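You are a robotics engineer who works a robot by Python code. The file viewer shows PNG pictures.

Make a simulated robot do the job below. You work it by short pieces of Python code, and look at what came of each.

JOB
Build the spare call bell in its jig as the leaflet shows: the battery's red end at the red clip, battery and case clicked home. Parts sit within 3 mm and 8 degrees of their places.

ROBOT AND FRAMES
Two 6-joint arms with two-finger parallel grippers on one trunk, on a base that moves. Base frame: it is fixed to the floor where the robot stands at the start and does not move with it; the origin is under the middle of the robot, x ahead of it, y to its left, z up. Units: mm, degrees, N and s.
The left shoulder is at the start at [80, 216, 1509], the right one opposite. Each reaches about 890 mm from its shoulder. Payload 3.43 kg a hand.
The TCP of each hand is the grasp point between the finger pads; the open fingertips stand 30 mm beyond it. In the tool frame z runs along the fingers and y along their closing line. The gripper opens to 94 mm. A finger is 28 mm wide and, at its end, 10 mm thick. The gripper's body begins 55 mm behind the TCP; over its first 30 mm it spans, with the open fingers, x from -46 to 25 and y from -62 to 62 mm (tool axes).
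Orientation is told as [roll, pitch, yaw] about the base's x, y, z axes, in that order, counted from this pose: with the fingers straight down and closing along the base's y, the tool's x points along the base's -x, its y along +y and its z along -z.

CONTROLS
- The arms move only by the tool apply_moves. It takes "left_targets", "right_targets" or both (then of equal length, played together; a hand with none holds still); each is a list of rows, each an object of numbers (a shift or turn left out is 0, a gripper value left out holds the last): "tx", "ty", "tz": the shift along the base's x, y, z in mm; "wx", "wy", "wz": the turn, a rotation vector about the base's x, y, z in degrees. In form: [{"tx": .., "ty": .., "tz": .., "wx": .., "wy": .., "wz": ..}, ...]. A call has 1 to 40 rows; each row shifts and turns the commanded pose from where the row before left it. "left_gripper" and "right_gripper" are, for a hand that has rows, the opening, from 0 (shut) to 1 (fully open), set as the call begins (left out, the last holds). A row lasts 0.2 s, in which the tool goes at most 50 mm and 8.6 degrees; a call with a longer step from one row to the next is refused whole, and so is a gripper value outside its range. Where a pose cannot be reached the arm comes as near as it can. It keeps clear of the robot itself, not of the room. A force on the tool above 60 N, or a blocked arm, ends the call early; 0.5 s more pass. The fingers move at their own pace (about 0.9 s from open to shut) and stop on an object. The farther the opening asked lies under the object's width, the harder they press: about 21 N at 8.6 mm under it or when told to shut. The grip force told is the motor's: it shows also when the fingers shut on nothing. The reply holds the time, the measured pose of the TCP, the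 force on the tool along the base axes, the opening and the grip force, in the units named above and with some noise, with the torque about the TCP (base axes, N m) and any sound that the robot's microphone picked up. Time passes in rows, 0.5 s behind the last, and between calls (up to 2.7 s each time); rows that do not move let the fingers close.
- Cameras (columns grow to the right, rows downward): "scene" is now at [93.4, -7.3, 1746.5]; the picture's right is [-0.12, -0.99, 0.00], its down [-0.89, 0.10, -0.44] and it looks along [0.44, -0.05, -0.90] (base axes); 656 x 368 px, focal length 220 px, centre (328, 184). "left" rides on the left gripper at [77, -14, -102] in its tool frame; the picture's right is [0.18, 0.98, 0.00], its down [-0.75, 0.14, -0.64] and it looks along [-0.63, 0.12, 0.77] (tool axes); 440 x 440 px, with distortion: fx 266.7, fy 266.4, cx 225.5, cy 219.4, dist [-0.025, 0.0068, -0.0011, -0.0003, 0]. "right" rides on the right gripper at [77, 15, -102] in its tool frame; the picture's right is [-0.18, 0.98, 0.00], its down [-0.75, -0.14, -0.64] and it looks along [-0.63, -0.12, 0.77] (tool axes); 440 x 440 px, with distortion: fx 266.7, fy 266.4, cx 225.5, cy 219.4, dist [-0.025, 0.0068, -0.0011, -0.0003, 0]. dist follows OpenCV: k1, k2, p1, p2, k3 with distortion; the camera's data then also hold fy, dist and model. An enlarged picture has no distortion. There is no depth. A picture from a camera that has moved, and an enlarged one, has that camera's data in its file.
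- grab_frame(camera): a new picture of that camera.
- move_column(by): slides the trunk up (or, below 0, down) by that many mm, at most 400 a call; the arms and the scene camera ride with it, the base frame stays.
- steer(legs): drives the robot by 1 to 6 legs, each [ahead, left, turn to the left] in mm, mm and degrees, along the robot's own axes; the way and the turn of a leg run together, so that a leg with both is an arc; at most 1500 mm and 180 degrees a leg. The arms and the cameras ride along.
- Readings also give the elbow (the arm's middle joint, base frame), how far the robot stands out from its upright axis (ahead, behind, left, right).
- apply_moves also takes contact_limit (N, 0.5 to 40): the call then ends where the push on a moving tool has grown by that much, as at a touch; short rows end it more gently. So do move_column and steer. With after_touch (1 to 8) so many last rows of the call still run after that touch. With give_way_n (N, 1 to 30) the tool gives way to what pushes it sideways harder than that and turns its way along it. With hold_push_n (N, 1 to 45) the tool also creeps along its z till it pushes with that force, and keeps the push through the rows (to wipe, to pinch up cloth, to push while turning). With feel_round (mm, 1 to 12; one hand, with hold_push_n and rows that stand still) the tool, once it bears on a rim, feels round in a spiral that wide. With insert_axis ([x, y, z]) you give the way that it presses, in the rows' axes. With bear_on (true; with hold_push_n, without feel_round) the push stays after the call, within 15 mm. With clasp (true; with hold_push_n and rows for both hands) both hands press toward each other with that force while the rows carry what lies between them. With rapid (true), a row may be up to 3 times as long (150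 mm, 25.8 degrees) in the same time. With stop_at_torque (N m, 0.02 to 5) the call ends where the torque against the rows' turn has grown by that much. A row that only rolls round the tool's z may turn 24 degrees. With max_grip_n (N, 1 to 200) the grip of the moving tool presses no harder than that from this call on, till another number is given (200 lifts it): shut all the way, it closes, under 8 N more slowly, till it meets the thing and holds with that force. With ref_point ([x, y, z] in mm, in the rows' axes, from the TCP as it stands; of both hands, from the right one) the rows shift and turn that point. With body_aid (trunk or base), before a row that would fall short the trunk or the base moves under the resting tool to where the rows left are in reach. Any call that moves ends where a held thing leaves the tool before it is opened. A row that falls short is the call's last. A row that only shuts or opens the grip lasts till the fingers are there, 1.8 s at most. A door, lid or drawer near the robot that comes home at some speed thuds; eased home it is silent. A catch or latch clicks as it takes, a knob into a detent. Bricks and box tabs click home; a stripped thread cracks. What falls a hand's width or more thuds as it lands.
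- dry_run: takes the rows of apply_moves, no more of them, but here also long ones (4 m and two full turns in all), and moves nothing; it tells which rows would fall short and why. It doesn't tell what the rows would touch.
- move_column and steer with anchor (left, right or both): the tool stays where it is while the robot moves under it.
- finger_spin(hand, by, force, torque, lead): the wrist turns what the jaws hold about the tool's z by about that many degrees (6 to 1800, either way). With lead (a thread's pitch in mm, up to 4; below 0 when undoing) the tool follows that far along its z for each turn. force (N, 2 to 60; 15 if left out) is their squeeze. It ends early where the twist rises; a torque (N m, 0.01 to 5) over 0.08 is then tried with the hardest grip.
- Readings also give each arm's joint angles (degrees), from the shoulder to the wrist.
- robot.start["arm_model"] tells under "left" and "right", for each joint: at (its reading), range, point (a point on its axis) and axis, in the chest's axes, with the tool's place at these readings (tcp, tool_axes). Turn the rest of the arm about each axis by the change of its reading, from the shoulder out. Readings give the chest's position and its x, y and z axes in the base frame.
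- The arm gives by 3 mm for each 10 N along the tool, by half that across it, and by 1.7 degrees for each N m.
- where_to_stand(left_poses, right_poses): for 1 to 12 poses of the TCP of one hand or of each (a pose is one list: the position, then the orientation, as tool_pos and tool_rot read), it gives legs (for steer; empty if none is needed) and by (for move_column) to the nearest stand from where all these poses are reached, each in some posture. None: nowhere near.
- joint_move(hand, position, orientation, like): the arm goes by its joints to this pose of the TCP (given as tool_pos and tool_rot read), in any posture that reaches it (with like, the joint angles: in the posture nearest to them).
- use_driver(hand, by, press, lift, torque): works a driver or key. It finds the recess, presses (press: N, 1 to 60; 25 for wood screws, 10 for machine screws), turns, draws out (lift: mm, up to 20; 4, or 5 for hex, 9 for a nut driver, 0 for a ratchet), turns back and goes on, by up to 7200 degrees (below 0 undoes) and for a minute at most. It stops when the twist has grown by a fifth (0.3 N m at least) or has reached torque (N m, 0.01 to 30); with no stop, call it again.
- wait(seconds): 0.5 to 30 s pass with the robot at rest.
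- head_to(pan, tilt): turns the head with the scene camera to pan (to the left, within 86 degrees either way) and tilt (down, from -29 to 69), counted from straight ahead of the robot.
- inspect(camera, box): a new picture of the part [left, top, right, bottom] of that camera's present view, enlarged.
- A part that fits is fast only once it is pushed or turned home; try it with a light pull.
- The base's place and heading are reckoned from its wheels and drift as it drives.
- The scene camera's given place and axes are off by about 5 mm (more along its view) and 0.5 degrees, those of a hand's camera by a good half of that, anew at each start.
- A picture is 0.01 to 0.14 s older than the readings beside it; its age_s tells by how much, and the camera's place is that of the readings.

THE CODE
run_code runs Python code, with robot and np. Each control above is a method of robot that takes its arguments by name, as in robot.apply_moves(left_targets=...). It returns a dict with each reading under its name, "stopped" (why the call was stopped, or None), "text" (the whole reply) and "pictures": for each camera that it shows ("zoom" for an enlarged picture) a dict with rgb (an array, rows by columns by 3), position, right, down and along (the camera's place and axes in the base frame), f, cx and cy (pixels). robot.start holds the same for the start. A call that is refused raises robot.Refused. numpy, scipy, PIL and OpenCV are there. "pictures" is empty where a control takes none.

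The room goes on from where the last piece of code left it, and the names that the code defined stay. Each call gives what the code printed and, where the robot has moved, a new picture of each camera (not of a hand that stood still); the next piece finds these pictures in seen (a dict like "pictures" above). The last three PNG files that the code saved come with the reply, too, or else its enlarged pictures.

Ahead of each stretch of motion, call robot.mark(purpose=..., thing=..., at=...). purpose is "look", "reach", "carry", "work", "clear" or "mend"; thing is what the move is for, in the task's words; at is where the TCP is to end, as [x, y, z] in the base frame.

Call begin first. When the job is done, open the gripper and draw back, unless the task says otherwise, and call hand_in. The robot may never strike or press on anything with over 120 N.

Request:
begin()

```text
The code runs in /workdir/runs/start0.
t: 0.0
left_tool_pos: [405.5, 321.2, 1033.5]
left_tool_rot: [0.1, 0.0, -0.2]
left_ft_force: [-0.3, 0.2, -0.3]
left_moment: [0.0, -0.01, 0.0]
left_gripper_width: 94.0
left_grasp_force: 0.0
left_joint angles: [17.9, -0.3, 0.0, 113.8, -0.1, -113.5, -18.0]
left_elbow: [115.0, 225.9, 1145.3]
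right_tool_pos: [478.4, -125.9, 966.3]
right_tool_rot: [0.0, -0.1, 0.2]
right_ft_force: [0.9, 0.5, 0.6]
right_moment: [0.03, 0.02, 0.04]
right_gripper_width: 94.0
right_grasp_force: 0.1
right_joint angles: [-12.8, 8.2, 0.0, 91.3, 0.0, -99.4, 12.7]
right_elbow: [164.5, -196.2, 1153.1]
trunk travel left (down, up): [-840.0, 0.0]
robot x, y, heading: [-1.8, -1.1, -0.1]
stands out: [524.0, 332.0, 383.0, 304.0]
chest position: [0.2, -0.1, 1508.7]
chest axes: [[1.0, 0.0, -0.0002], [0.0, 1.0, 0.0], [0.0002, 0.0, 1.0]]
head pan, tilt: [-6.7, 63.9]
at 0 s; pictures: scene, right, left
```

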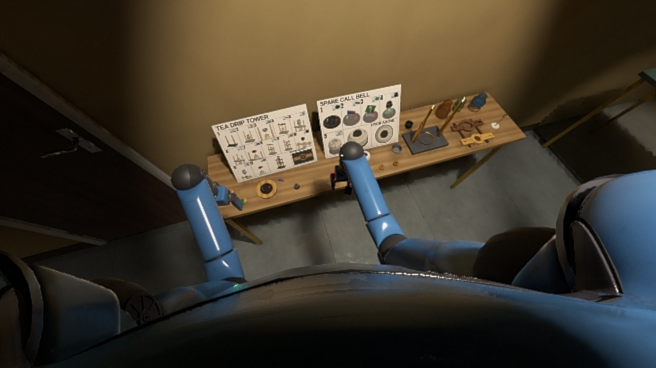

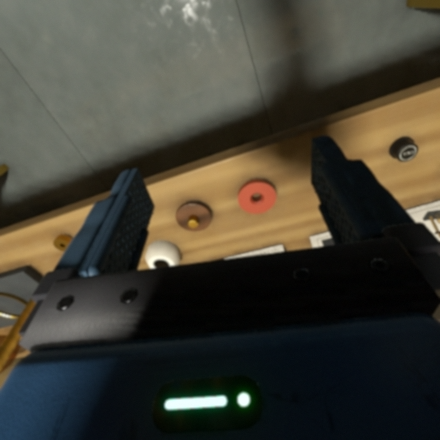

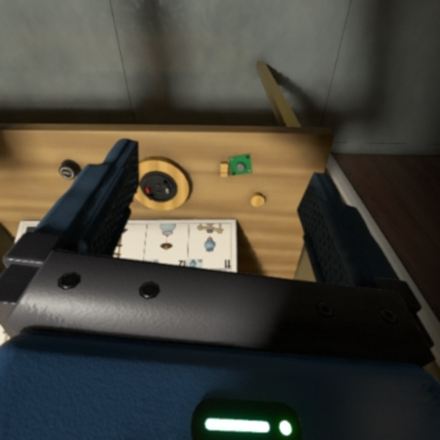

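```python
from PIL import Image
def save(p,name):
    Image.fromarray(np.asarray(p['rgb']).astype('uint8')).save(name)
r=robot.inspect(camera='scene',box=[310,75,410,165]); z=r['pictures']['zoom']; print(z['rgb'].shape,{k:v for k,v in z.items() if k!='rgb'}); save(z,'a.png')
r=robot.inspect(camera='scene',box=[200,140,340,230]); save(r['pictures']['zoom'],'b.png')
r=robot.inspect(camera='scene',box=[330,90,530,190]); save(r['pictures']['zoom'],'c.png')
print(robot.start.keys())
print(robot.start['arm_model'])
```

```text
(368, 656, 3) {'position': array([  93.4,   -7.3, 1746.5]), 'right': array([-1.160e-01, -9.933e-01,  1.000e-04]), 'down': array([-0.8924,  0.1042, -0.4391]), 'along': array([ 0.4361, -0.051 , -0.8984]), 'f': 898.6, 'cx': 197.2, 'cy': 445.7, 'age_s': 0.037}
dict_keys(['stopped', 'text', 't', 'left_tool_pos', 'left_tool_rot', 'left_ft_force', 'left_moment', 'left_gripper_width', 'left_grasp_force', 'left_joint angles', 'left_elbow', 'right_tool_pos', 'right_tool_rot', 'right_ft_force', 'right_moment', 'right_gripper_width', 'right_grasp_force', 'right_joint angles', 'right_elbow', 'trunk travel left (down, up)', 'robot x, y, heading', 'stands out', 'chest position', 'chest axes', 'head pan, tilt', 'pictures', 'arm_model'])
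{'left': {'at': [17.87, -0.26, 0.0, 113.78, -0.07, -113.5, -17.95], 'range': [[-107.0, 107.0], [-66.0, 124.0], [0.0, 0.0], [2.0, 147.0], [-164.0, 164.0], [-115.0, 115.0], [-172.0, 172.0]], 'point': [[79.7, 215.6, 102.1], [79.7, 215.6, 0.2], [79.3, 215.4, -108.5], [113.5, 226.4, -362.4], [216.2, 259.6, -355.7], [404.6, 320.3, -269.5], [404.6, 320.4, -339.5]], 'axis': [[-0.0002, 0.0, 1.0], [0.3069, -0.9518, 0.0], [0.0, 0.0, 0.0], [0.3069, -0.9518, 0.0], [-0.8726, -0.2813, -0.3993], [0.3073, -0.9516, -0.0011], [-0.0003, -0.0012, 1.0]], 'slides': [False, False, False, False, False, False, False], 'tcp': [404.7, 320.6, -474.5], 'tool_axes': [[-1.0, 0.001, -0.0003], [0.001, 1.0, 0.0012], [0.0003, 0.0012, -1.0]]}, 'right': {'at': [-12.77, 8.22, 0.0, 91.31, -0.05, -99.45, 12.67], 'range': [[-107.0, 107.0], [-66.0, 124.0], [0.0, 0.0], [2.0, 147.0], [-164.0, 164.0], [-115.0, 115.0], [-172.0, 172.0]], 'point': [[79.7, -215.7, 102.1], [79.7, -215.7, 0.2], [94.9, -212.2, -107.4], [166.1, -196.1, -353.2], [269.8, -172.6, -372.8], [477.5, -125.6, -337.0], [477.6, -125.6, -407.0]], 'axis': [[0.0002, 0.0, -1.0], [0.221, -0.9753, 0.0], [0.0, 0.0, 0.0], [0.221, -0.9753, 0.0], [0.9618, 0.2179, 0.1658], [0.2208, -0.9753, 0.0008], [0.0018, -0.0004, -1.0]], 'slides': [False, False, False, False, False, False, False], 'tcp': [477.9, -125.7, -542.0], 'tool_axes': [[-1.0, -0.0015, -0.0018], [-0.0015, 1.0, -0.0004], [0.0018, -0.0004, -1.0]]}}
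at 0 s; pictures: a.png, b.png, c.png
```

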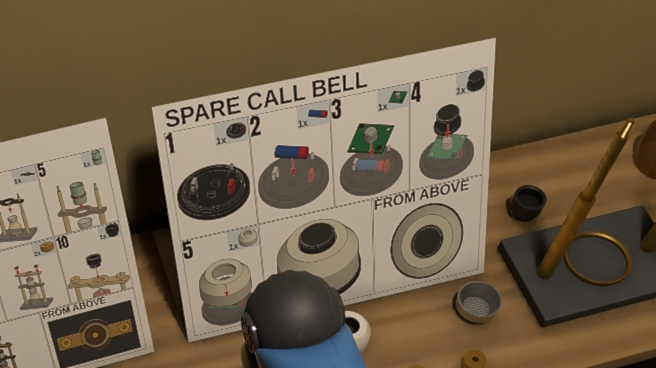

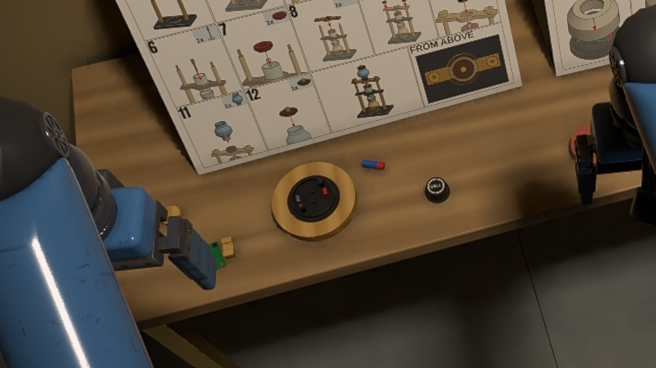

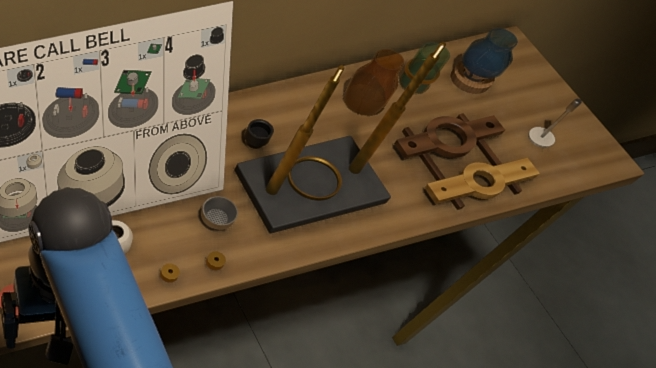

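```python
def zoom(cam,box,name=None,up=1):
    r=robot.inspect(camera=cam,box=box); z=r['pictures']['zoom']
    if name:
        im=Image.fromarray(np.asarray(z['rgb']).astype('uint8'))
        if up!=1: im=im.resize((int(im.width*up),int(im.height*up)),Image.LANCZOS)
        im.save(name)
    return z
z=zoom('scene',[318,98,362,132],'a.png',2)
z=zoom('scene',[358,89,402,125],'b.png',2)
z=zoom('scene',[322,118,400,158],'c.png',2)
```

```text
at 0 s; pictures: a.png, b.png, c.png
```

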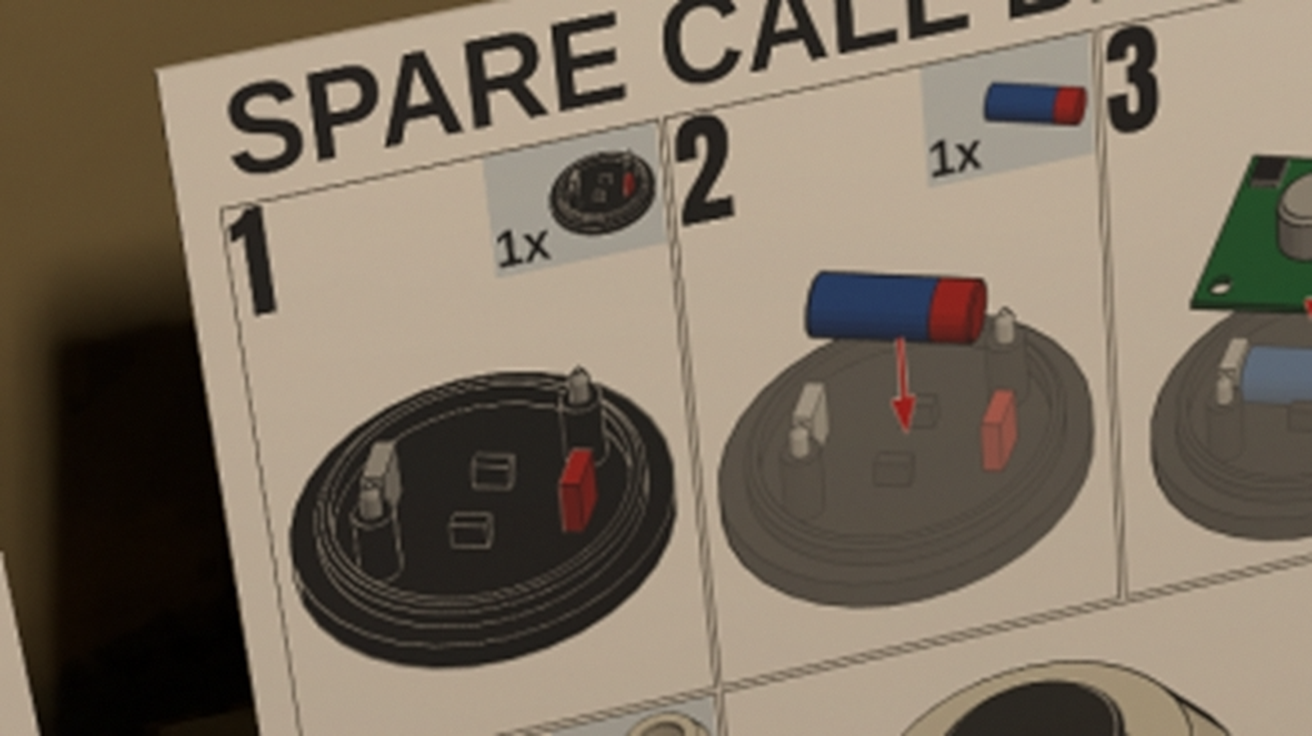

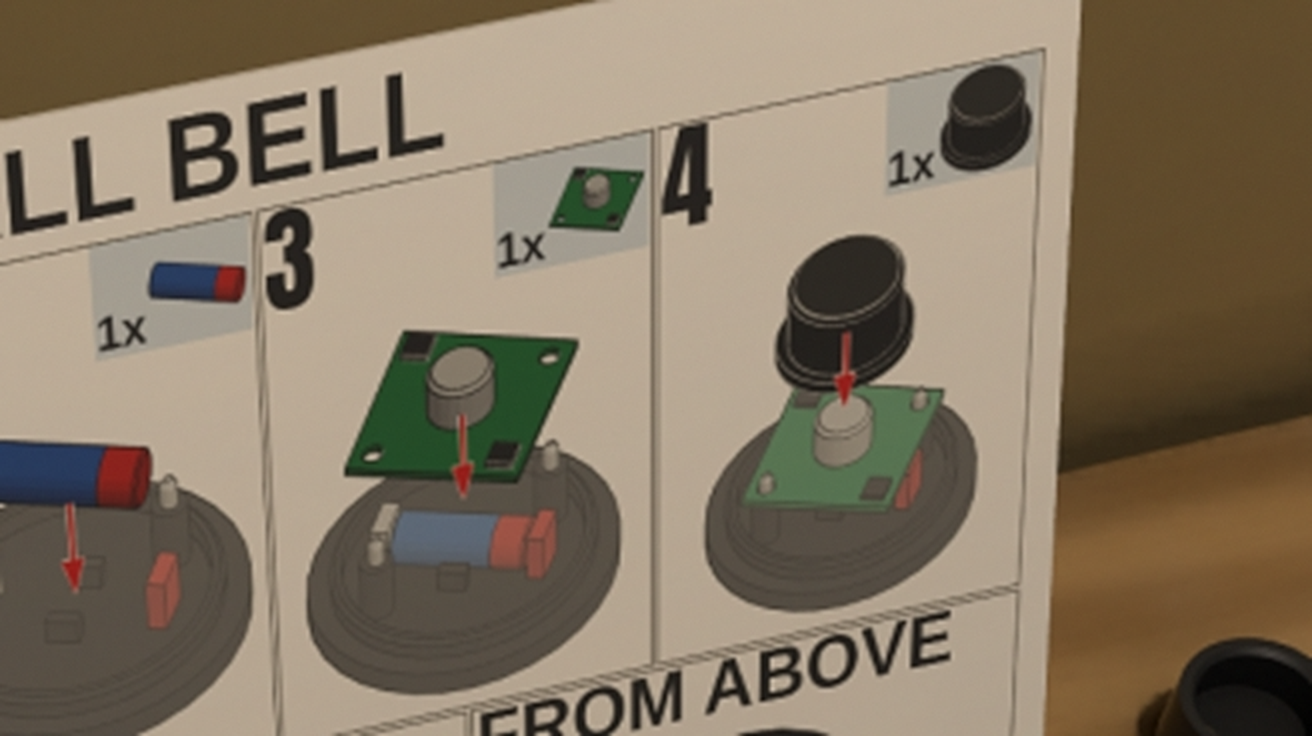

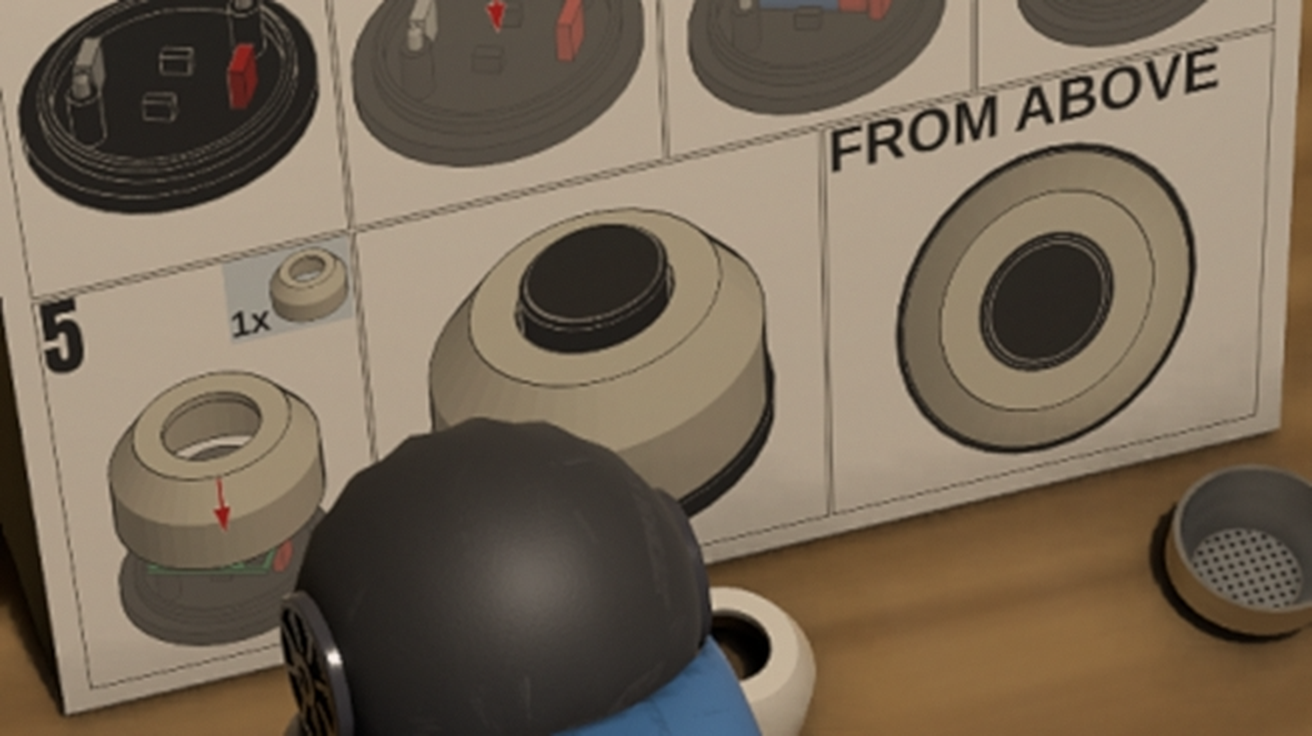

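```python
zs1=zoom('scene',[250,172,310,206],'a.png',2)
zl1=zoom('left',[125,145,200,220],'b.png',2)
zl2=zoom('left',[205,140,280,215],'c.png',2)
for z in (zs1,zl1,zl2): print({k:v for k,v in z.items() if k!='rgb'})
for c,z in robot.start['pictures'].items(): print(c,{k:v for k,v in z.items() if k!='rgb'})
```

```text
{'position': array([  93.4,   -7.3, 1746.5]), 'right': array([-1.160e-01, -9.933e-01,  1.000e-04]), 'down': array([-0.8924,  0.1042, -0.4391]), 'along': array([ 0.4361, -0.051 , -0.8984]), 'f': 2378.6, 'cx': 847.5, 'cy': 129.9, 'age_s': 0.037}
{'position': array([ 328.3,  305.9, 1135.2]), 'right': array([-0.1813,  0.9834,  0.001 ]), 'down': array([0.7538, 0.1384, 0.6422]), 'along': array([ 0.6315,  0.1173, -0.7665]), 'f': 1555.5, 'cx': 588.7, 'cy': 436.0, 'age_s': 0.055}
{'position': array([ 328.3,  305.9, 1135.2]), 'right': array([-0.1813,  0.9834,  0.001 ]), 'down': array([0.7538, 0.1384, 0.6422]), 'along': array([ 0.6315,  0.1173, -0.7665]), 'f': 1559.1, 'cx': 120.3, 'cy': 465.4, 'age_s': 0.055}
scene {'position': array([  93.4,   -7.3, 1746.5]), 'right': array([-1.160e-01, -9.933e-01,  1.000e-04]), 'down': array([-0.8924,  0.1042, -0.4391]), 'along': array([ 0.4361, -0.051 , -0.8984]), 'f': 219.8, 'cx': 328.0, 'cy': 184.0, 'age_s': 0.037}
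right {'position': array([ 399.9, -112.3, 1066.9]), 'right': array([1.822e-01, 9.833e-01, 3.000e-04]), 'down': array([ 0.7527, -0.1397,  0.6434]), 'along': array([ 0.6326, -0.117 , -0.7655]), 'f': 266.7, 'cx': 225.5, 'cy': 219.4, 'fy': 266.4, 'dist': array([-0.025 ,  0.0068, -0.0011, -0.0003,  0.    ]), 'model': 'radial', 'age_s': 0.032}
left {'position': array([ 328.3,  305.9, 1135.2]), 'right': array([-0.1813,  0.9834,  0.001 ]), 'down': array([0.7538, 0.1384, 0.6422]), 'along': array([ 0.6315,  0.1173, -0.7665]), 'f': 266.7, 'cx': 225.5, 'cy': 219.4, 'fy': 266.4, 'dist': array([-0.025 ,  0.0068, -0.0011, -0.0003,  0.    ]), 'model': 'radial', 'age_s': 0.055}
at 0 s; pictures: a.png, b.png, c.png
```

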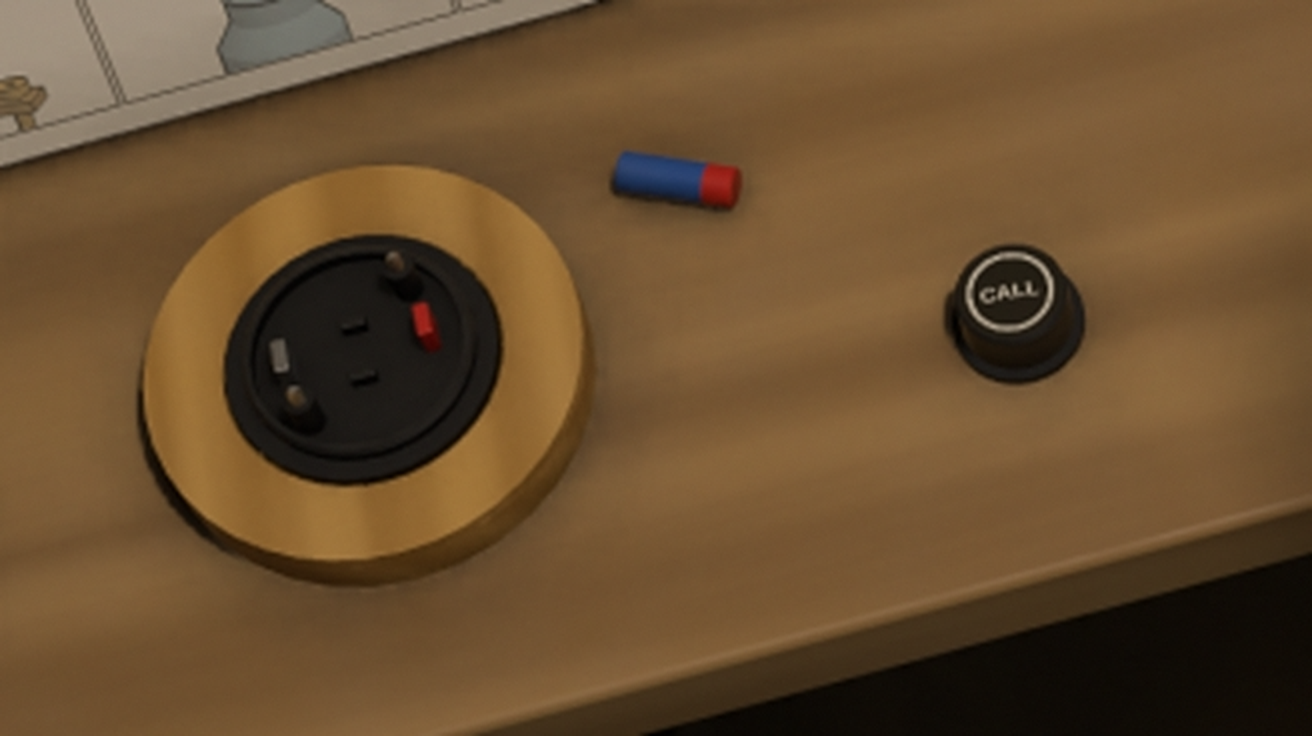

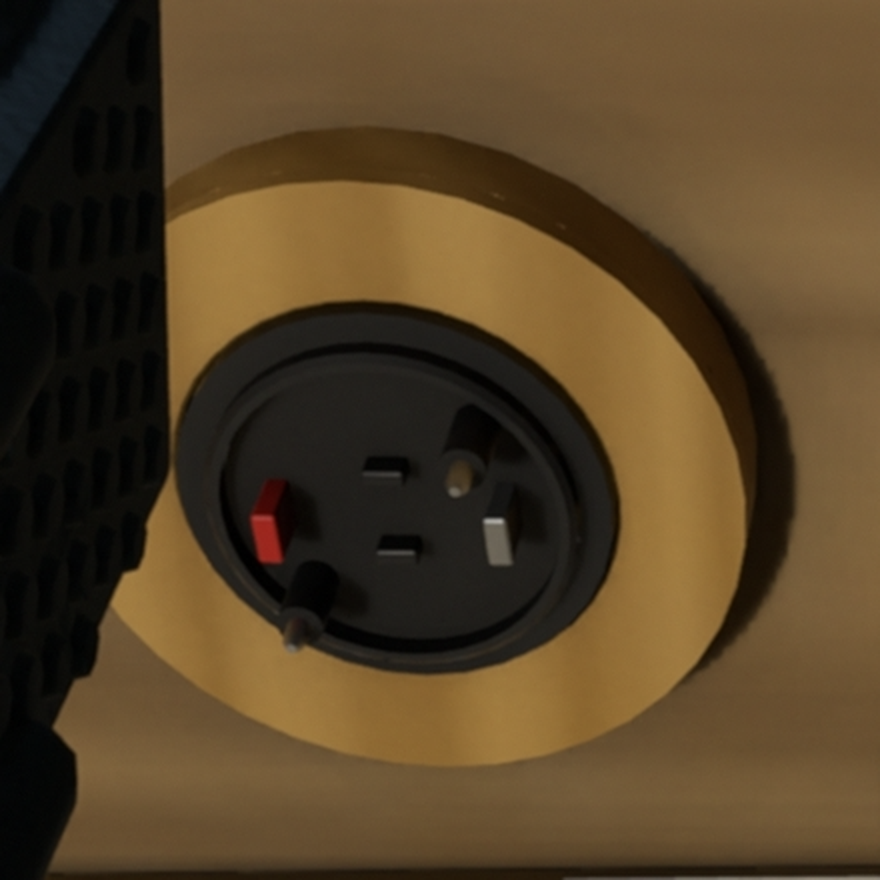

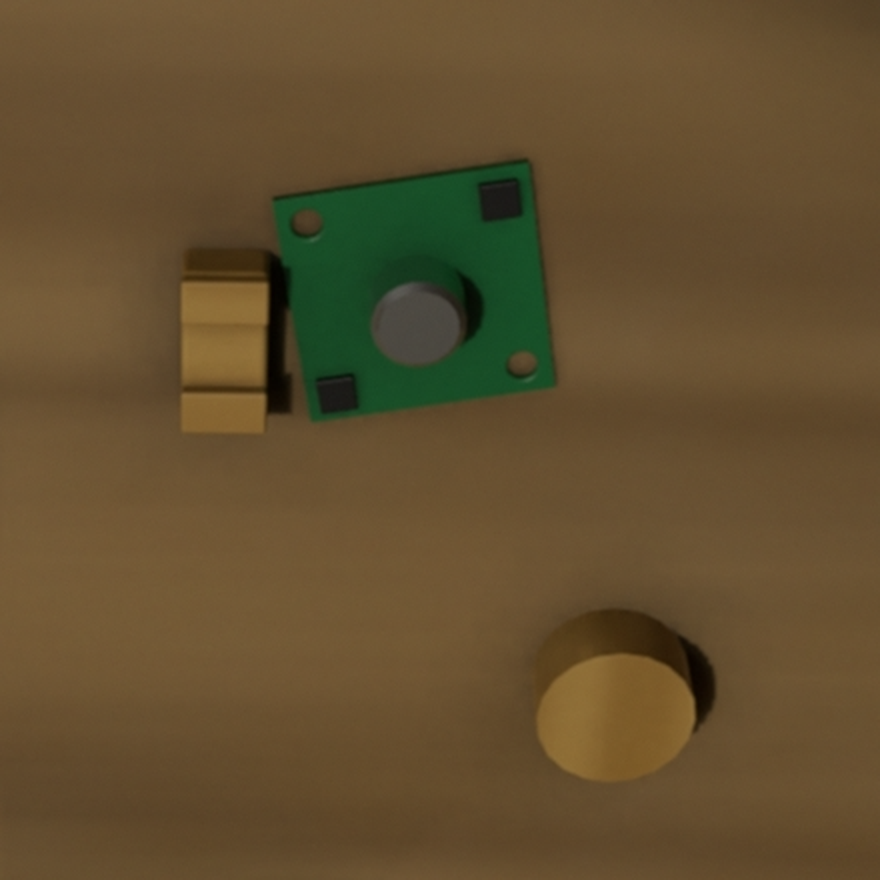

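```python
import cv2
np.set_printoptions(precision=2,suppress=True)
def ray(p,u,v):
    if 'dist' in p and p.get('dist') is not None:
        K=np.array([[p['f'],0,p['cx']],[0,p.get('fy',p['f']),p['cy']],[0,0,1]])
        x,y=cv2.undistortPoints(np.array([[[u,v]]],float),K,np.array(p['dist'],float))[0,0]
    else:
        x=(u-p['cx'])/p['f']; y=(v-p['cy'])/p['f']
    d=np.array(p['along'])+x*np.array(p['right'])+y*np.array(p['down'])
    return np.array(p['position'],float),d/np.linalg.norm(d)
def onz(p,u,v,z):
    o,d=ray(p,u,v); return o+d*(z-o[2])/d[2]
def tri(*rays):
    A=np.zeros((3,3));b=np.zeros(3)
    for o,d in rays:
        M=np.eye(3)-np.outer(d,d);A+=M;b+=M@o
    x=np.linalg.solve(A,b)
    return x,[round(float(np.linalg.norm(np.cross(x-o,d))),2) for o,d in rays]
def proj(p,X):
    X=np.atleast_2d(np.array(X,float))-p['position']
    c=np.stack([X@p['right'],X@p['down'],X@p['along']],1)
    if p.get('dist') is not None:
        K=np.array([[p['f'],0,p['cx']],[0,p.get('fy',p['f']),p['cy']],[0,0,1]])
        return cv2.projectPoints(c,np.zeros(3),np.zeros(3),K,np.array(p['dist'],float))[0][:,0]
    return np.stack([p['cx']+p['f']*c[:,0]/c[:,2],p['cy']+p['f']*c[:,1]/c[:,2]],1)
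for n,a,b in [('red top',(421,318),(268,538)),('grey top',(279,355),(498,542)),('pin far',(394,257),(291,646)),('pin near',(292,391),(456,490)),('rib far',(353,324),(397,555)),('rib near',(363,376),(382,476))]:
    print(n,*tri(ray(zs1,a[0]/2,a[1]/2),ray(zl1,b[0]/2,b[1]/2)))
zr1=zoom('right',[130,180,230,280],'a.png',2)
zr2=zoom('right',[367,115,440,188],'b.png',2)
zl3=zoom('left',[35,135,110,210],'c.png',2)
```

```text
red top [585.31 225.89 776.17] [2.0, 2.0]
grey top [578.89 257.23 777.99] [2.09, 2.09]
pin far [597.85 230.41 783.19] [2.09, 2.09]
pin near [566.33 252.34 785.07] [2.26, 2.26]
rib far [588.17 242.5  771.41] [2.2, 2.2]
rib near [575.08 240.18 771.4 ] [2.4, 2.4]
at 0 s; pictures: a.png, b.png, c.png
```

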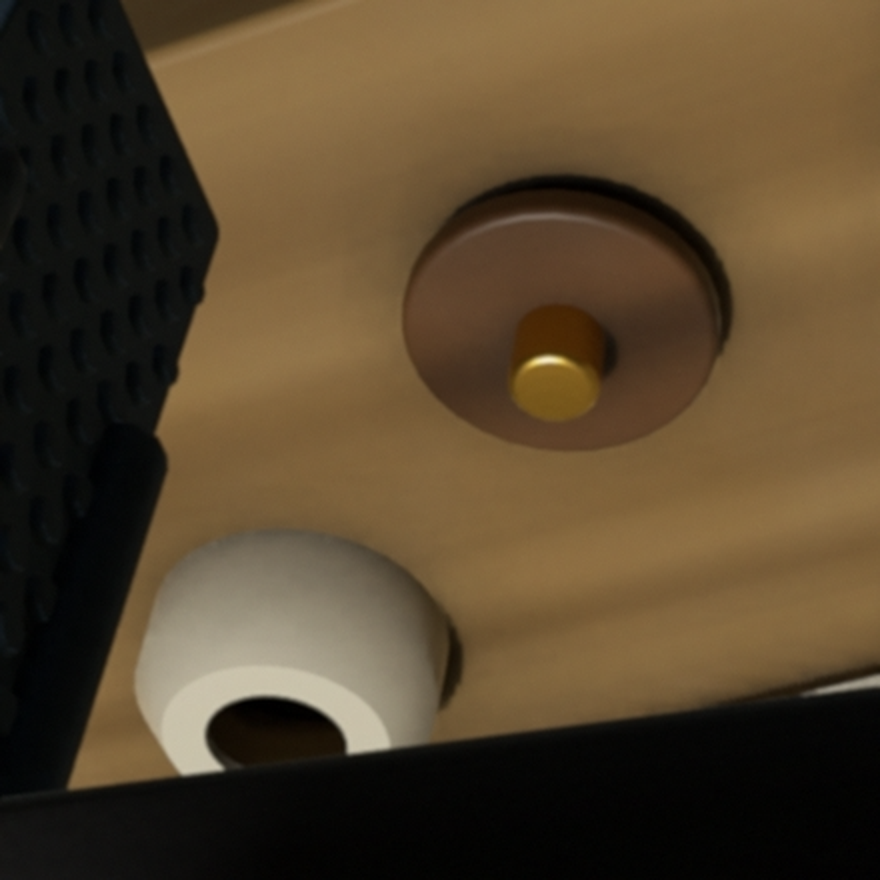

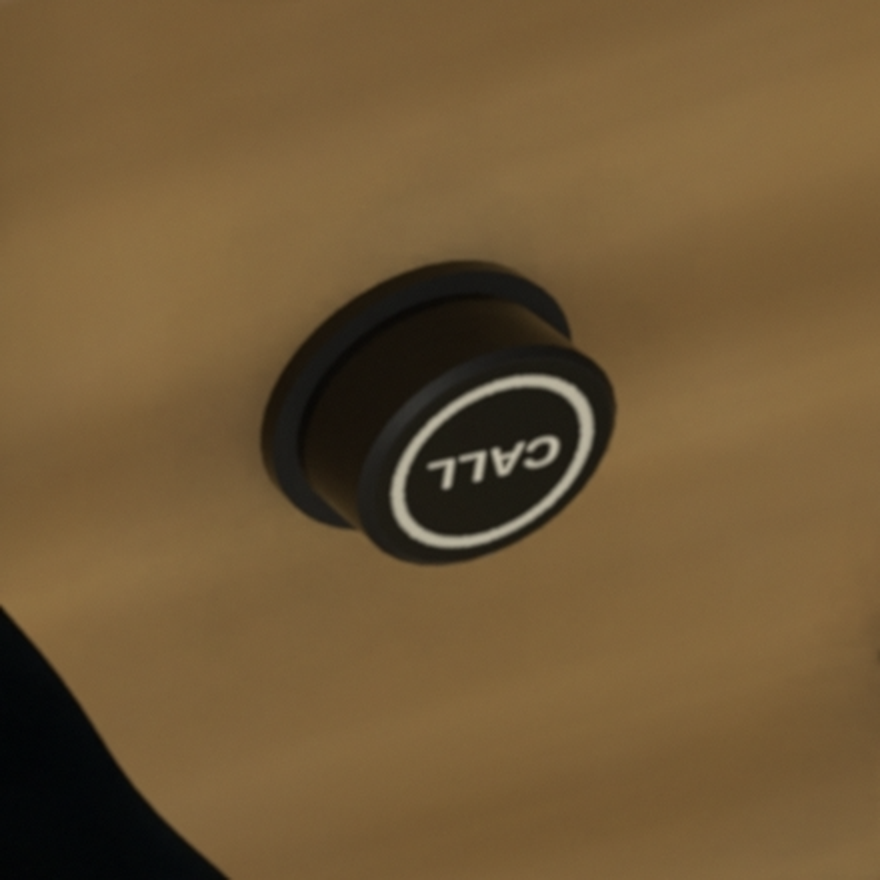

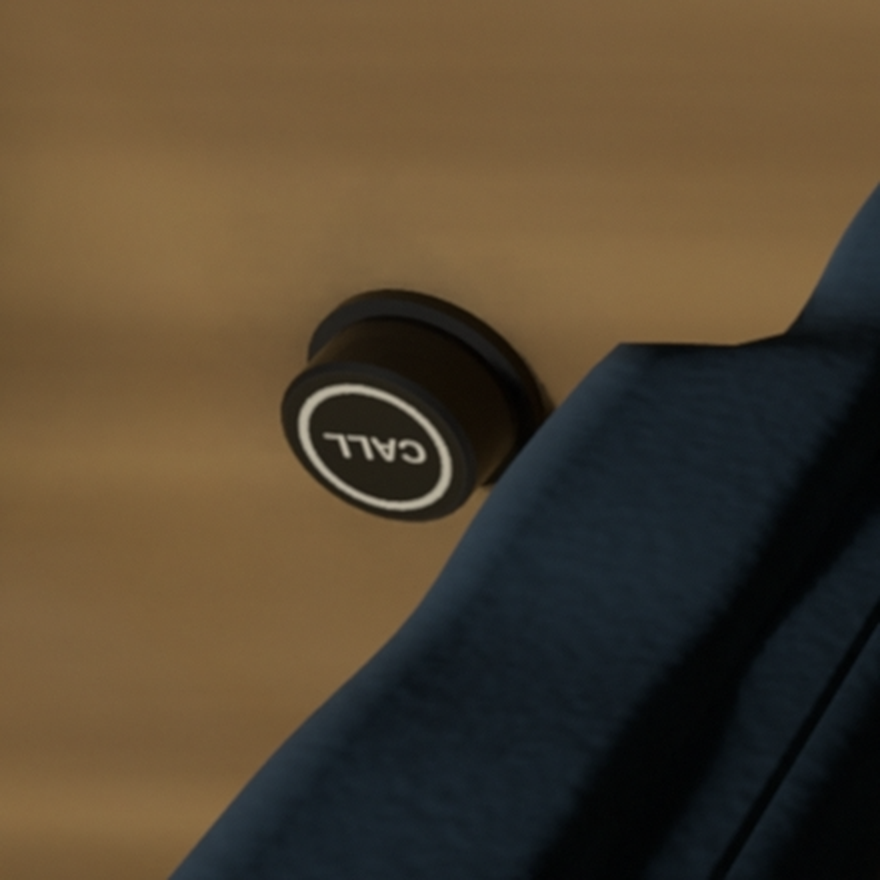

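```python
rs=ray(zs1,1010/2,292/2); rl=ray(zl3,375/2,446.5/2); rr=ray(zr2,493/2,461/2)
print(tri(rs,rl,rr)); print(tri(rl,rr)); print(tri(rs,rl)); print(tri(rs,rr))
for zt in (745,750,755):
    print(zt)
    print(' board corners',[onz(zl2,u/2,v/2,zt+1.6) for u,v in [(273,199),(528,161),(556,385),(312,421)]])
    print(' holes',[onz(zl2,u/2,v/2,zt+1.6) for u,v in [(307,224),(522,365)]])
    print(' batt',onz(zs1,617/2,173/2,zt+5),onz(zs1,738/2,188/2,zt+5))
    print(' case top',onz(zr1,276/2,740/2,zt+32))
```

```text
(array([589.83,  92.07, 753.8 ]), [4.91, 1.94, 3.23])
(array([592.36,  90.26, 753.53]), [0.23, 0.23])
(array([584.1 ,  94.72, 761.3 ]), [2.22, 2.22])
(array([593.33,  95.11, 745.75]), [3.58, 3.58])
745
 board corners [array([520.1 , 346.17, 746.6 ]), array([508.41, 378.91, 746.6 ]), array([541.09, 391.04, 746.6 ]), array([553.09, 358.16, 746.6 ])]
 holes [array([522.92, 351.43, 746.6 ]), array([538.84, 385.53, 746.6 ])]
 batt [629.1 185.4 750. ] [621.83 157.24 750.  ]
 case top [ 715.73 -279.13  777.  ]
750
 board corners [array([517.64, 345.65, 751.6 ]), array([506.09, 377.97, 751.6 ]), array([538.35, 389.95, 751.6 ]), array([550.2 , 357.48, 751.6 ])]
 holes [array([520.42, 350.85, 751.6 ]), array([536.13, 384.51, 751.6 ])]
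 batt [626.41 184.43 755.  ] [619.18 156.41 755.  ]
 case top [ 710.28 -276.25  782.  ]
755
 board corners [array([515.17, 345.13, 756.6 ]), array([503.77, 377.03, 756.6 ]), array([535.61, 388.85, 756.6 ]), array([547.3 , 356.81, 756.6 ])]
 holes [array([517.91, 350.26, 756.6 ]), array([533.42, 383.48, 756.6 ])]
 batt [623.72 183.47 760.  ] [616.53 155.59 760.  ]
 case top [ 704.84 -273.38  787.  ]
at 0 s; pictures: none, as the robot has not moved
```

```python
def gam(p,name,g=0.55,up=2,crop=None):
    a=(np.asarray(p['rgb'])/255.)**g*255
    im=Image.fromarray(a.astype('uint8'))
    if crop: im=im.crop(crop)
    im.resize((int(im.width*up),int(im.height*up)),Image.LANCZOS).save(name)
zfa=zoom('left',[0,120,170,290]); gam(zfa,'a.png')
zfb=zoom('left',[270,150,440,320]); gam(zfb,'b.png')
zfs=zoom('scene',[205,178,265,214]); gam(zfs,'c.png',0.7)
```

```text
at 0 s; pictures: a.png, b.png, c.png
```

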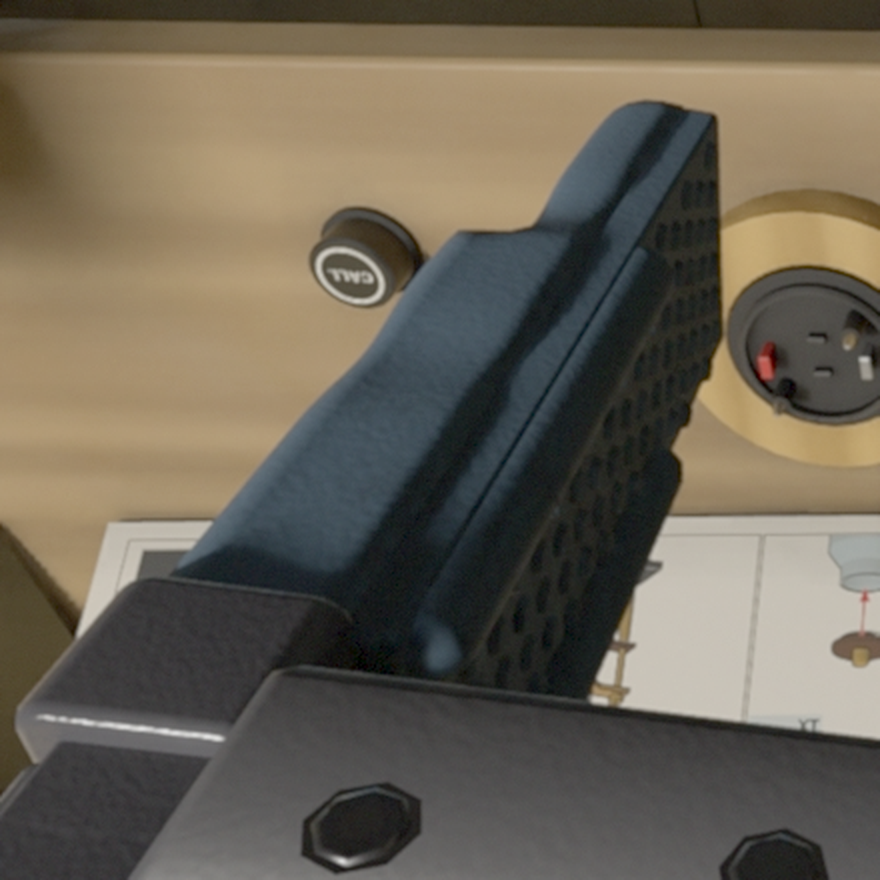

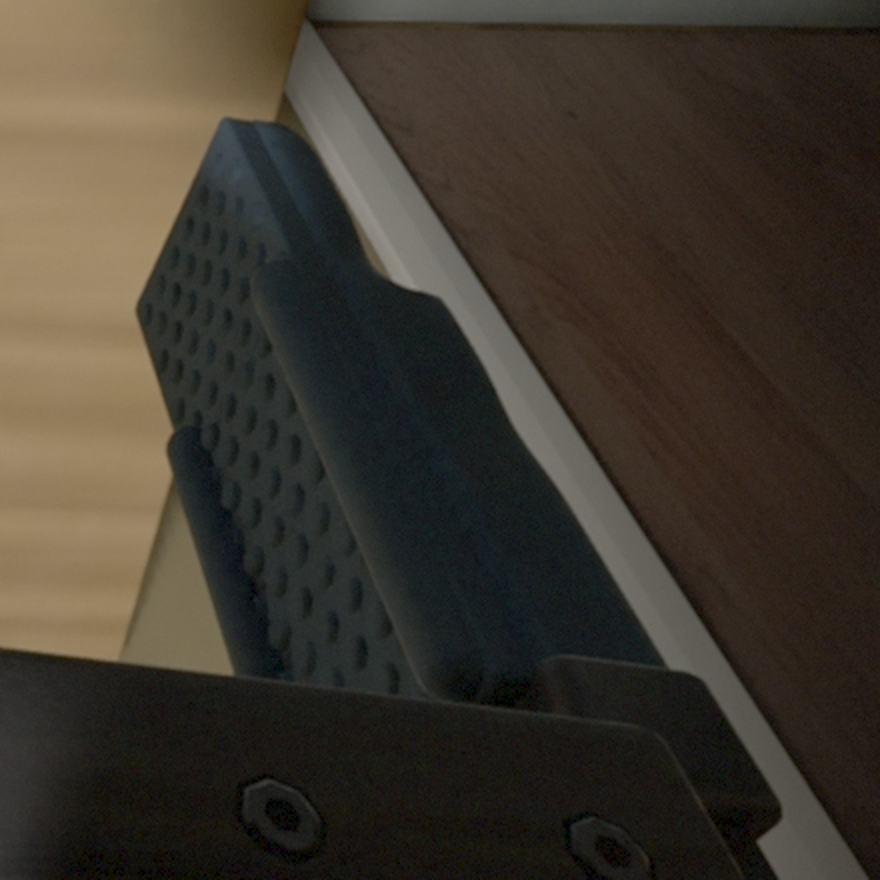

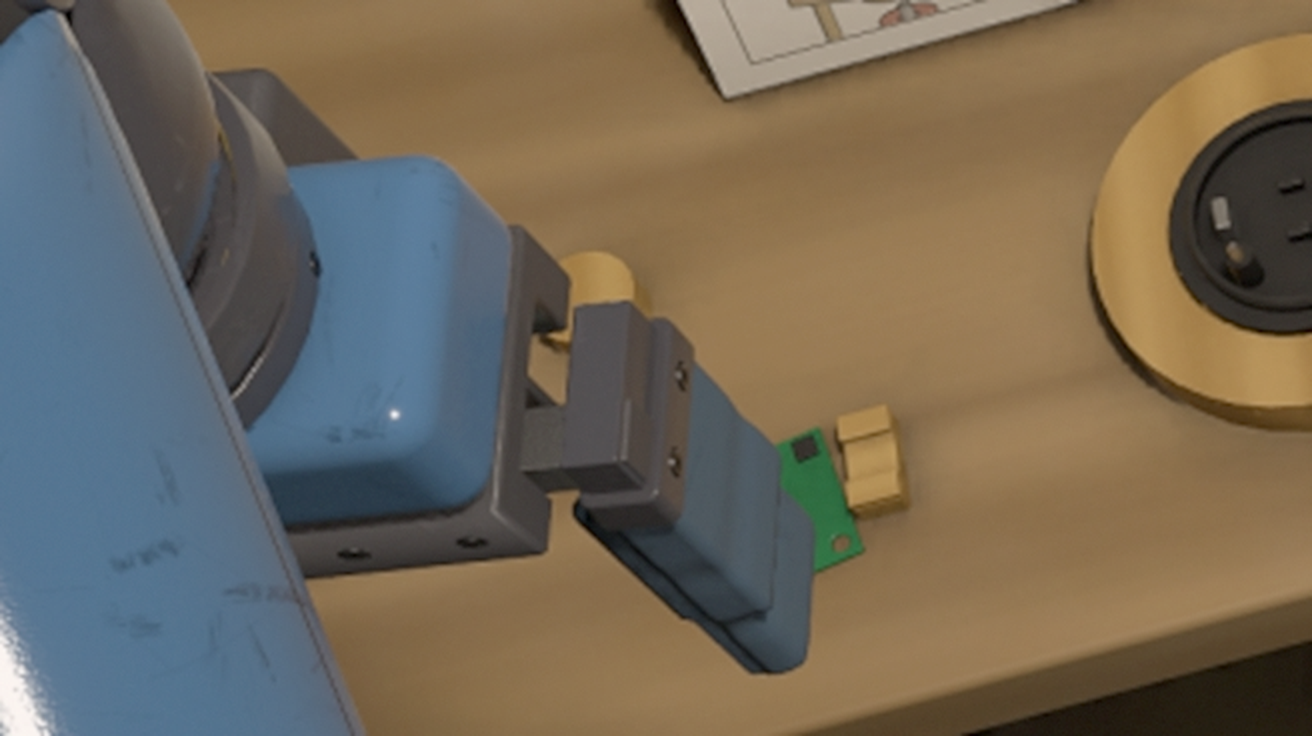

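```python
def zavg(cam,box,n=4):
    zs=[zoom(cam,box) for _ in range(n)]
    z=dict(zs[-1]); z['rgb']=np.mean([np.asarray(q['rgb'],float) for q in zs],0)
    for k in ('position','right','down','along'): z[k]=np.mean([q[k] for q in zs],0)
    return z
zl1=zavg('left',[135,160,185,210],6); print(zl1['f'],zl1['cx'],zl1['cy'],zl1['position'])
gam(zl1,'a.png',0.45,2.5)
zs2=zavg('scene',[250,178,284,198],6); gam(zs2,'b.png',0.45,2)
```

```text
2334.6 794.7 521.8 [ 328.3  305.9 1135.2]
at 0 s; pictures: a.png, b.png
```

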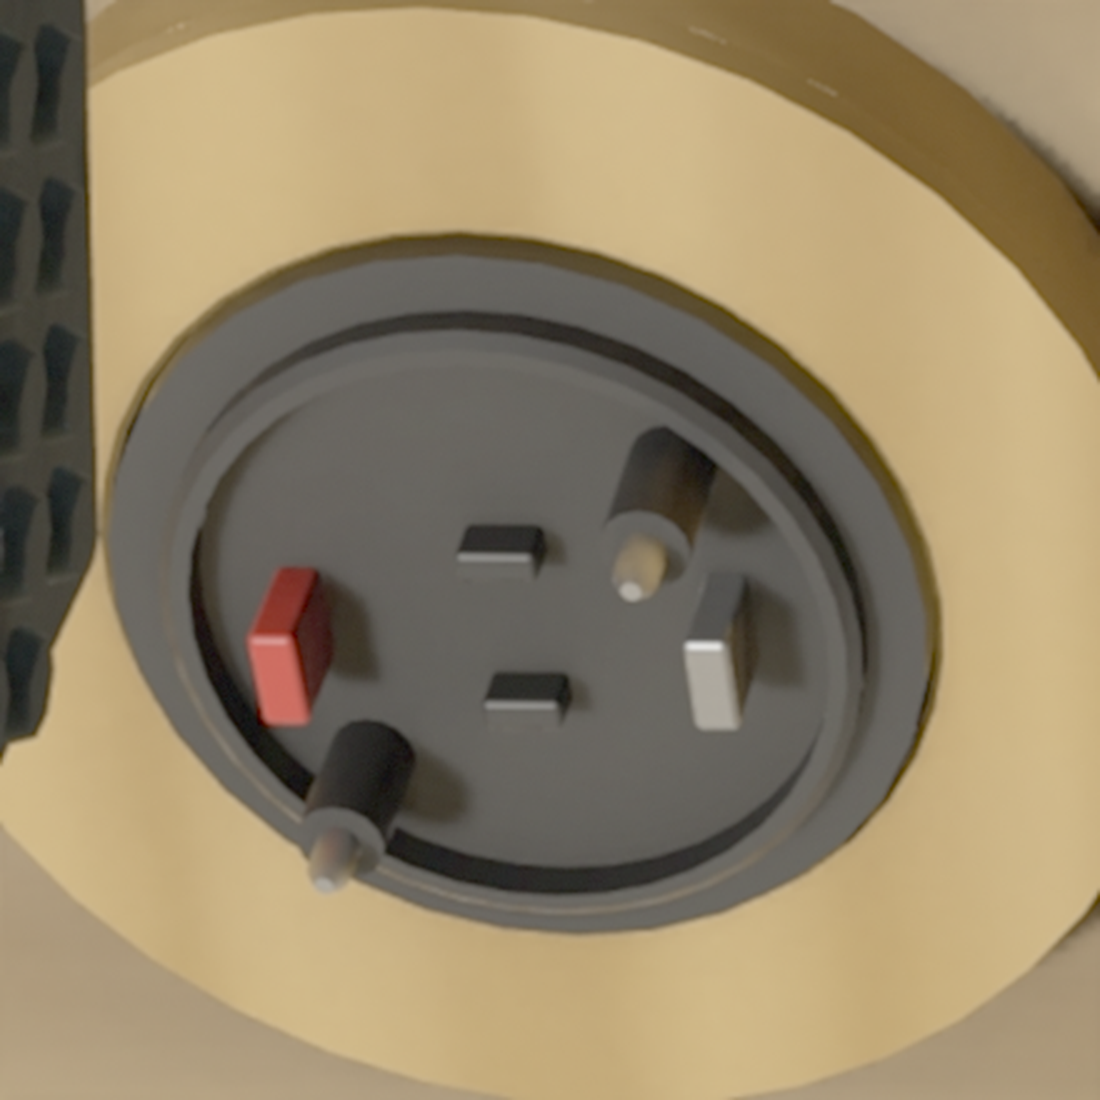

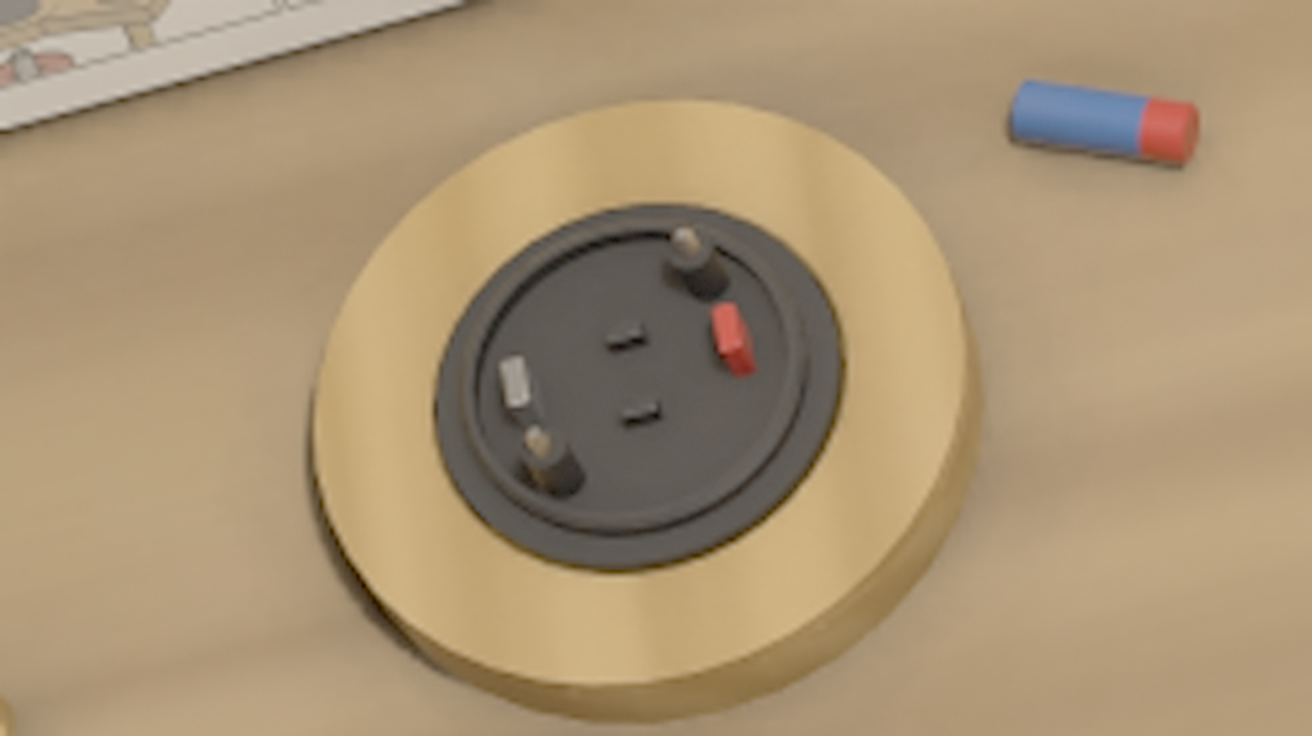

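```python
from scipy.optimize import least_squares
from scipy.spatial.transform import Rotation as Rot
def loc2w(c,yaw,P):
    a=np.radians(yaw); v=np.array([np.cos(a),np.sin(a),0]); u=np.array([np.sin(a),-np.cos(a),0])
    P=np.atleast_2d(np.array(P,float)); return np.array(c)+P[:,:1]*u+P[:,1:2]*v+P[:,2:3]*np.array([0,0,1.])
names='cx cy yaw ci co cw ch rl ri ro rh pu pv ps pt'.split()
def pts(q):
    ci,co,cw,ch,rl,ri,ro,rh,pu,pv,ps,pt=q
    return [(co,-cw,ch),(ci,-cw,ch),(ci,cw,ch),(co,cw,ch),(co,-cw,0),(ci,-cw,0),
            (-ci,-cw,ch),(-co,-cw,ch),(-co,cw,ch),(-ci,cw,ch),(-ci,-cw,0),(-co,-cw,0),
            (rl,-ro,rh),(-rl,-ro,rh),(rl,-ro,0),(-rl,-ro,0),(-rl,-ri,rh),(rl,ri,rh),(-rl,ri,rh),(rl,ri,0),(-rl,ri,0),
            (-pu,-pv,pt),(pu,pv,pt),(-pu,-pv,ps),(pu,pv,ps),(pu,pv,0),(-pu,-pv,0)]
obs=np.array([(250,636),(293,636),(308,724),(264,724),(281,568),(319,568),(685,643),(725,643),(739,729),(698,729),(707,573),(747,573),(457,554),(531,555),(467,525),(542,525),(535,577),(485,704),(558,704),(495,673),(568,673),(630,591),(326,884),(648,545),(345,841),(374,754),(678,460)])/2.5
for zf in (750,758,766):
    f=lambda x:(proj(zl1,loc2w([x[0],x[1],zf],x[2],pts(x[3:])))-obs).ravel()
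    s=least_squares(f,[590,240,11,14.5,17.5,4,10,3,5.5,7.5,4,13.5,13.5,13,18])
    print(zf,dict(zip(names,s.x.round(2).tolist())),np.abs(s.fun).max())
S0=robot.start['pictures']['scene']; L0=robot.start['pictures']['left']; R0=robot.start['pictures']['right']
zt=742
print('bench corners',[onz(S0,u,v,zt) for u,v in [(206,156),(487,92),(527,136),(226,217)]])
print('front edge L cam',onz(zfa,0,55/2,zt),onz(zfa,440,67/2,zt))
print('leaflet bottom',onz(zfa,107/2,521/2,zt),onz(zfa,440,515/2,zt),onz(L0,237,219,zt))
print('leaflet scene bottom',onz(S0,238,182,zt),onz(S0,317,161,zt),onz(S0,326,158,zt),onz(S0,398,141,zt))
print('feet',onz(S0,261,243,0),onz(S0,452,187,0),onz(L0,262,64,0))
def R_of(rpy): return Rot.from_euler('xyz',rpy,degrees=True).as_matrix()@np.diag([-1.,1,-1])
Rl=R_of(robot.start['left_tool_rot']); pl=np.array(robot.start['left_tool_pos'])
for z,uvs,yy in ((zfa,[(717,113),(722,335)],-47),(zfb,[(224,118),(136,308)],47)):
    for u,v in uvs:
        o,d=ray(z,u/2,v/2); o=Rl.T@(o-pl); d=Rl.T@d
        print(o+d*(yy-o[1])/d[1], o+d*(30-o[2])/d[2])
```

```text
750 {'cx': 596.77, 'cy': 239.07, 'yaw': 9.58, 'ci': 15.03, 'co': 18.19, 'cw': 3.93, 'ch': 10.03, 'rl': 2.85, 'ri': 5.84, 'ro': 7.97, 'rh': 4.22, 'pu': 13.7, 'pv': 13.77, 'ps': 11.65, 'pt': 17.79} 1.8659099658545415
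758 {'cx': 591.19, 'cy': 240.46, 'yaw': 9.58, 'ci': 14.72, 'co': 17.81, 'cw': 3.85, 'ch': 9.82, 'rl': 2.79, 'ri': 5.72, 'ro': 7.81, 'rh': 4.13, 'pu': 13.42, 'pv': 13.49, 'ps': 11.41, 'pt': 17.42} 1.8659099723204804
766 {'cx': 585.62, 'cy': 241.84, 'yaw': 9.58, 'ci': 14.4, 'co': 17.43, 'cw': 3.77, 'ch': 9.62, 'rl': 2.73, 'ri': 5.6, 'ro': 7.64, 'rh': 4.04, 'pu': 13.13, 'pv': 13.2, 'ps': 11.17, 'pt': 17.05} 1.8659099265445889
bench corners [array([825.65, 573.4 , 742.  ]), array([ 1113.61, -1150.43,   742.  ]), array([  751.82, -1225.41,   742.  ]), array([464.16, 436.  , 742.  ])]
front edge L cam [540.88  -3.18 742.  ] [497.53 252.49 742.  ]
leaflet bottom [728.93 -28.16 742.  ] [672.8 261.2 742. ] [647.27 387.62 742.  ]
leaflet scene bottom [645.62 391.12 742.  ] [724.16 -21.67 742.  ] [737.45 -71.72 742.  ] [ 802.75 -486.66  742.  ]
feet [491.95 473.45   0.  ] [  785.71 -1185.26     0.  ] [491.12 476.37   0.  ]
[ 17.01 -47.    20.76] [ 12.48 -49.38  30.  ]
[ -8.05 -47.    20.64] [-14.57 -49.42  30.  ]
[12.45 47.   29.06] [11.98 47.45 30.  ]
[-14.7   47.    29.38] [-15.13  47.3   30.  ]
at 0 s; pictures: none, as the robot has not moved
```

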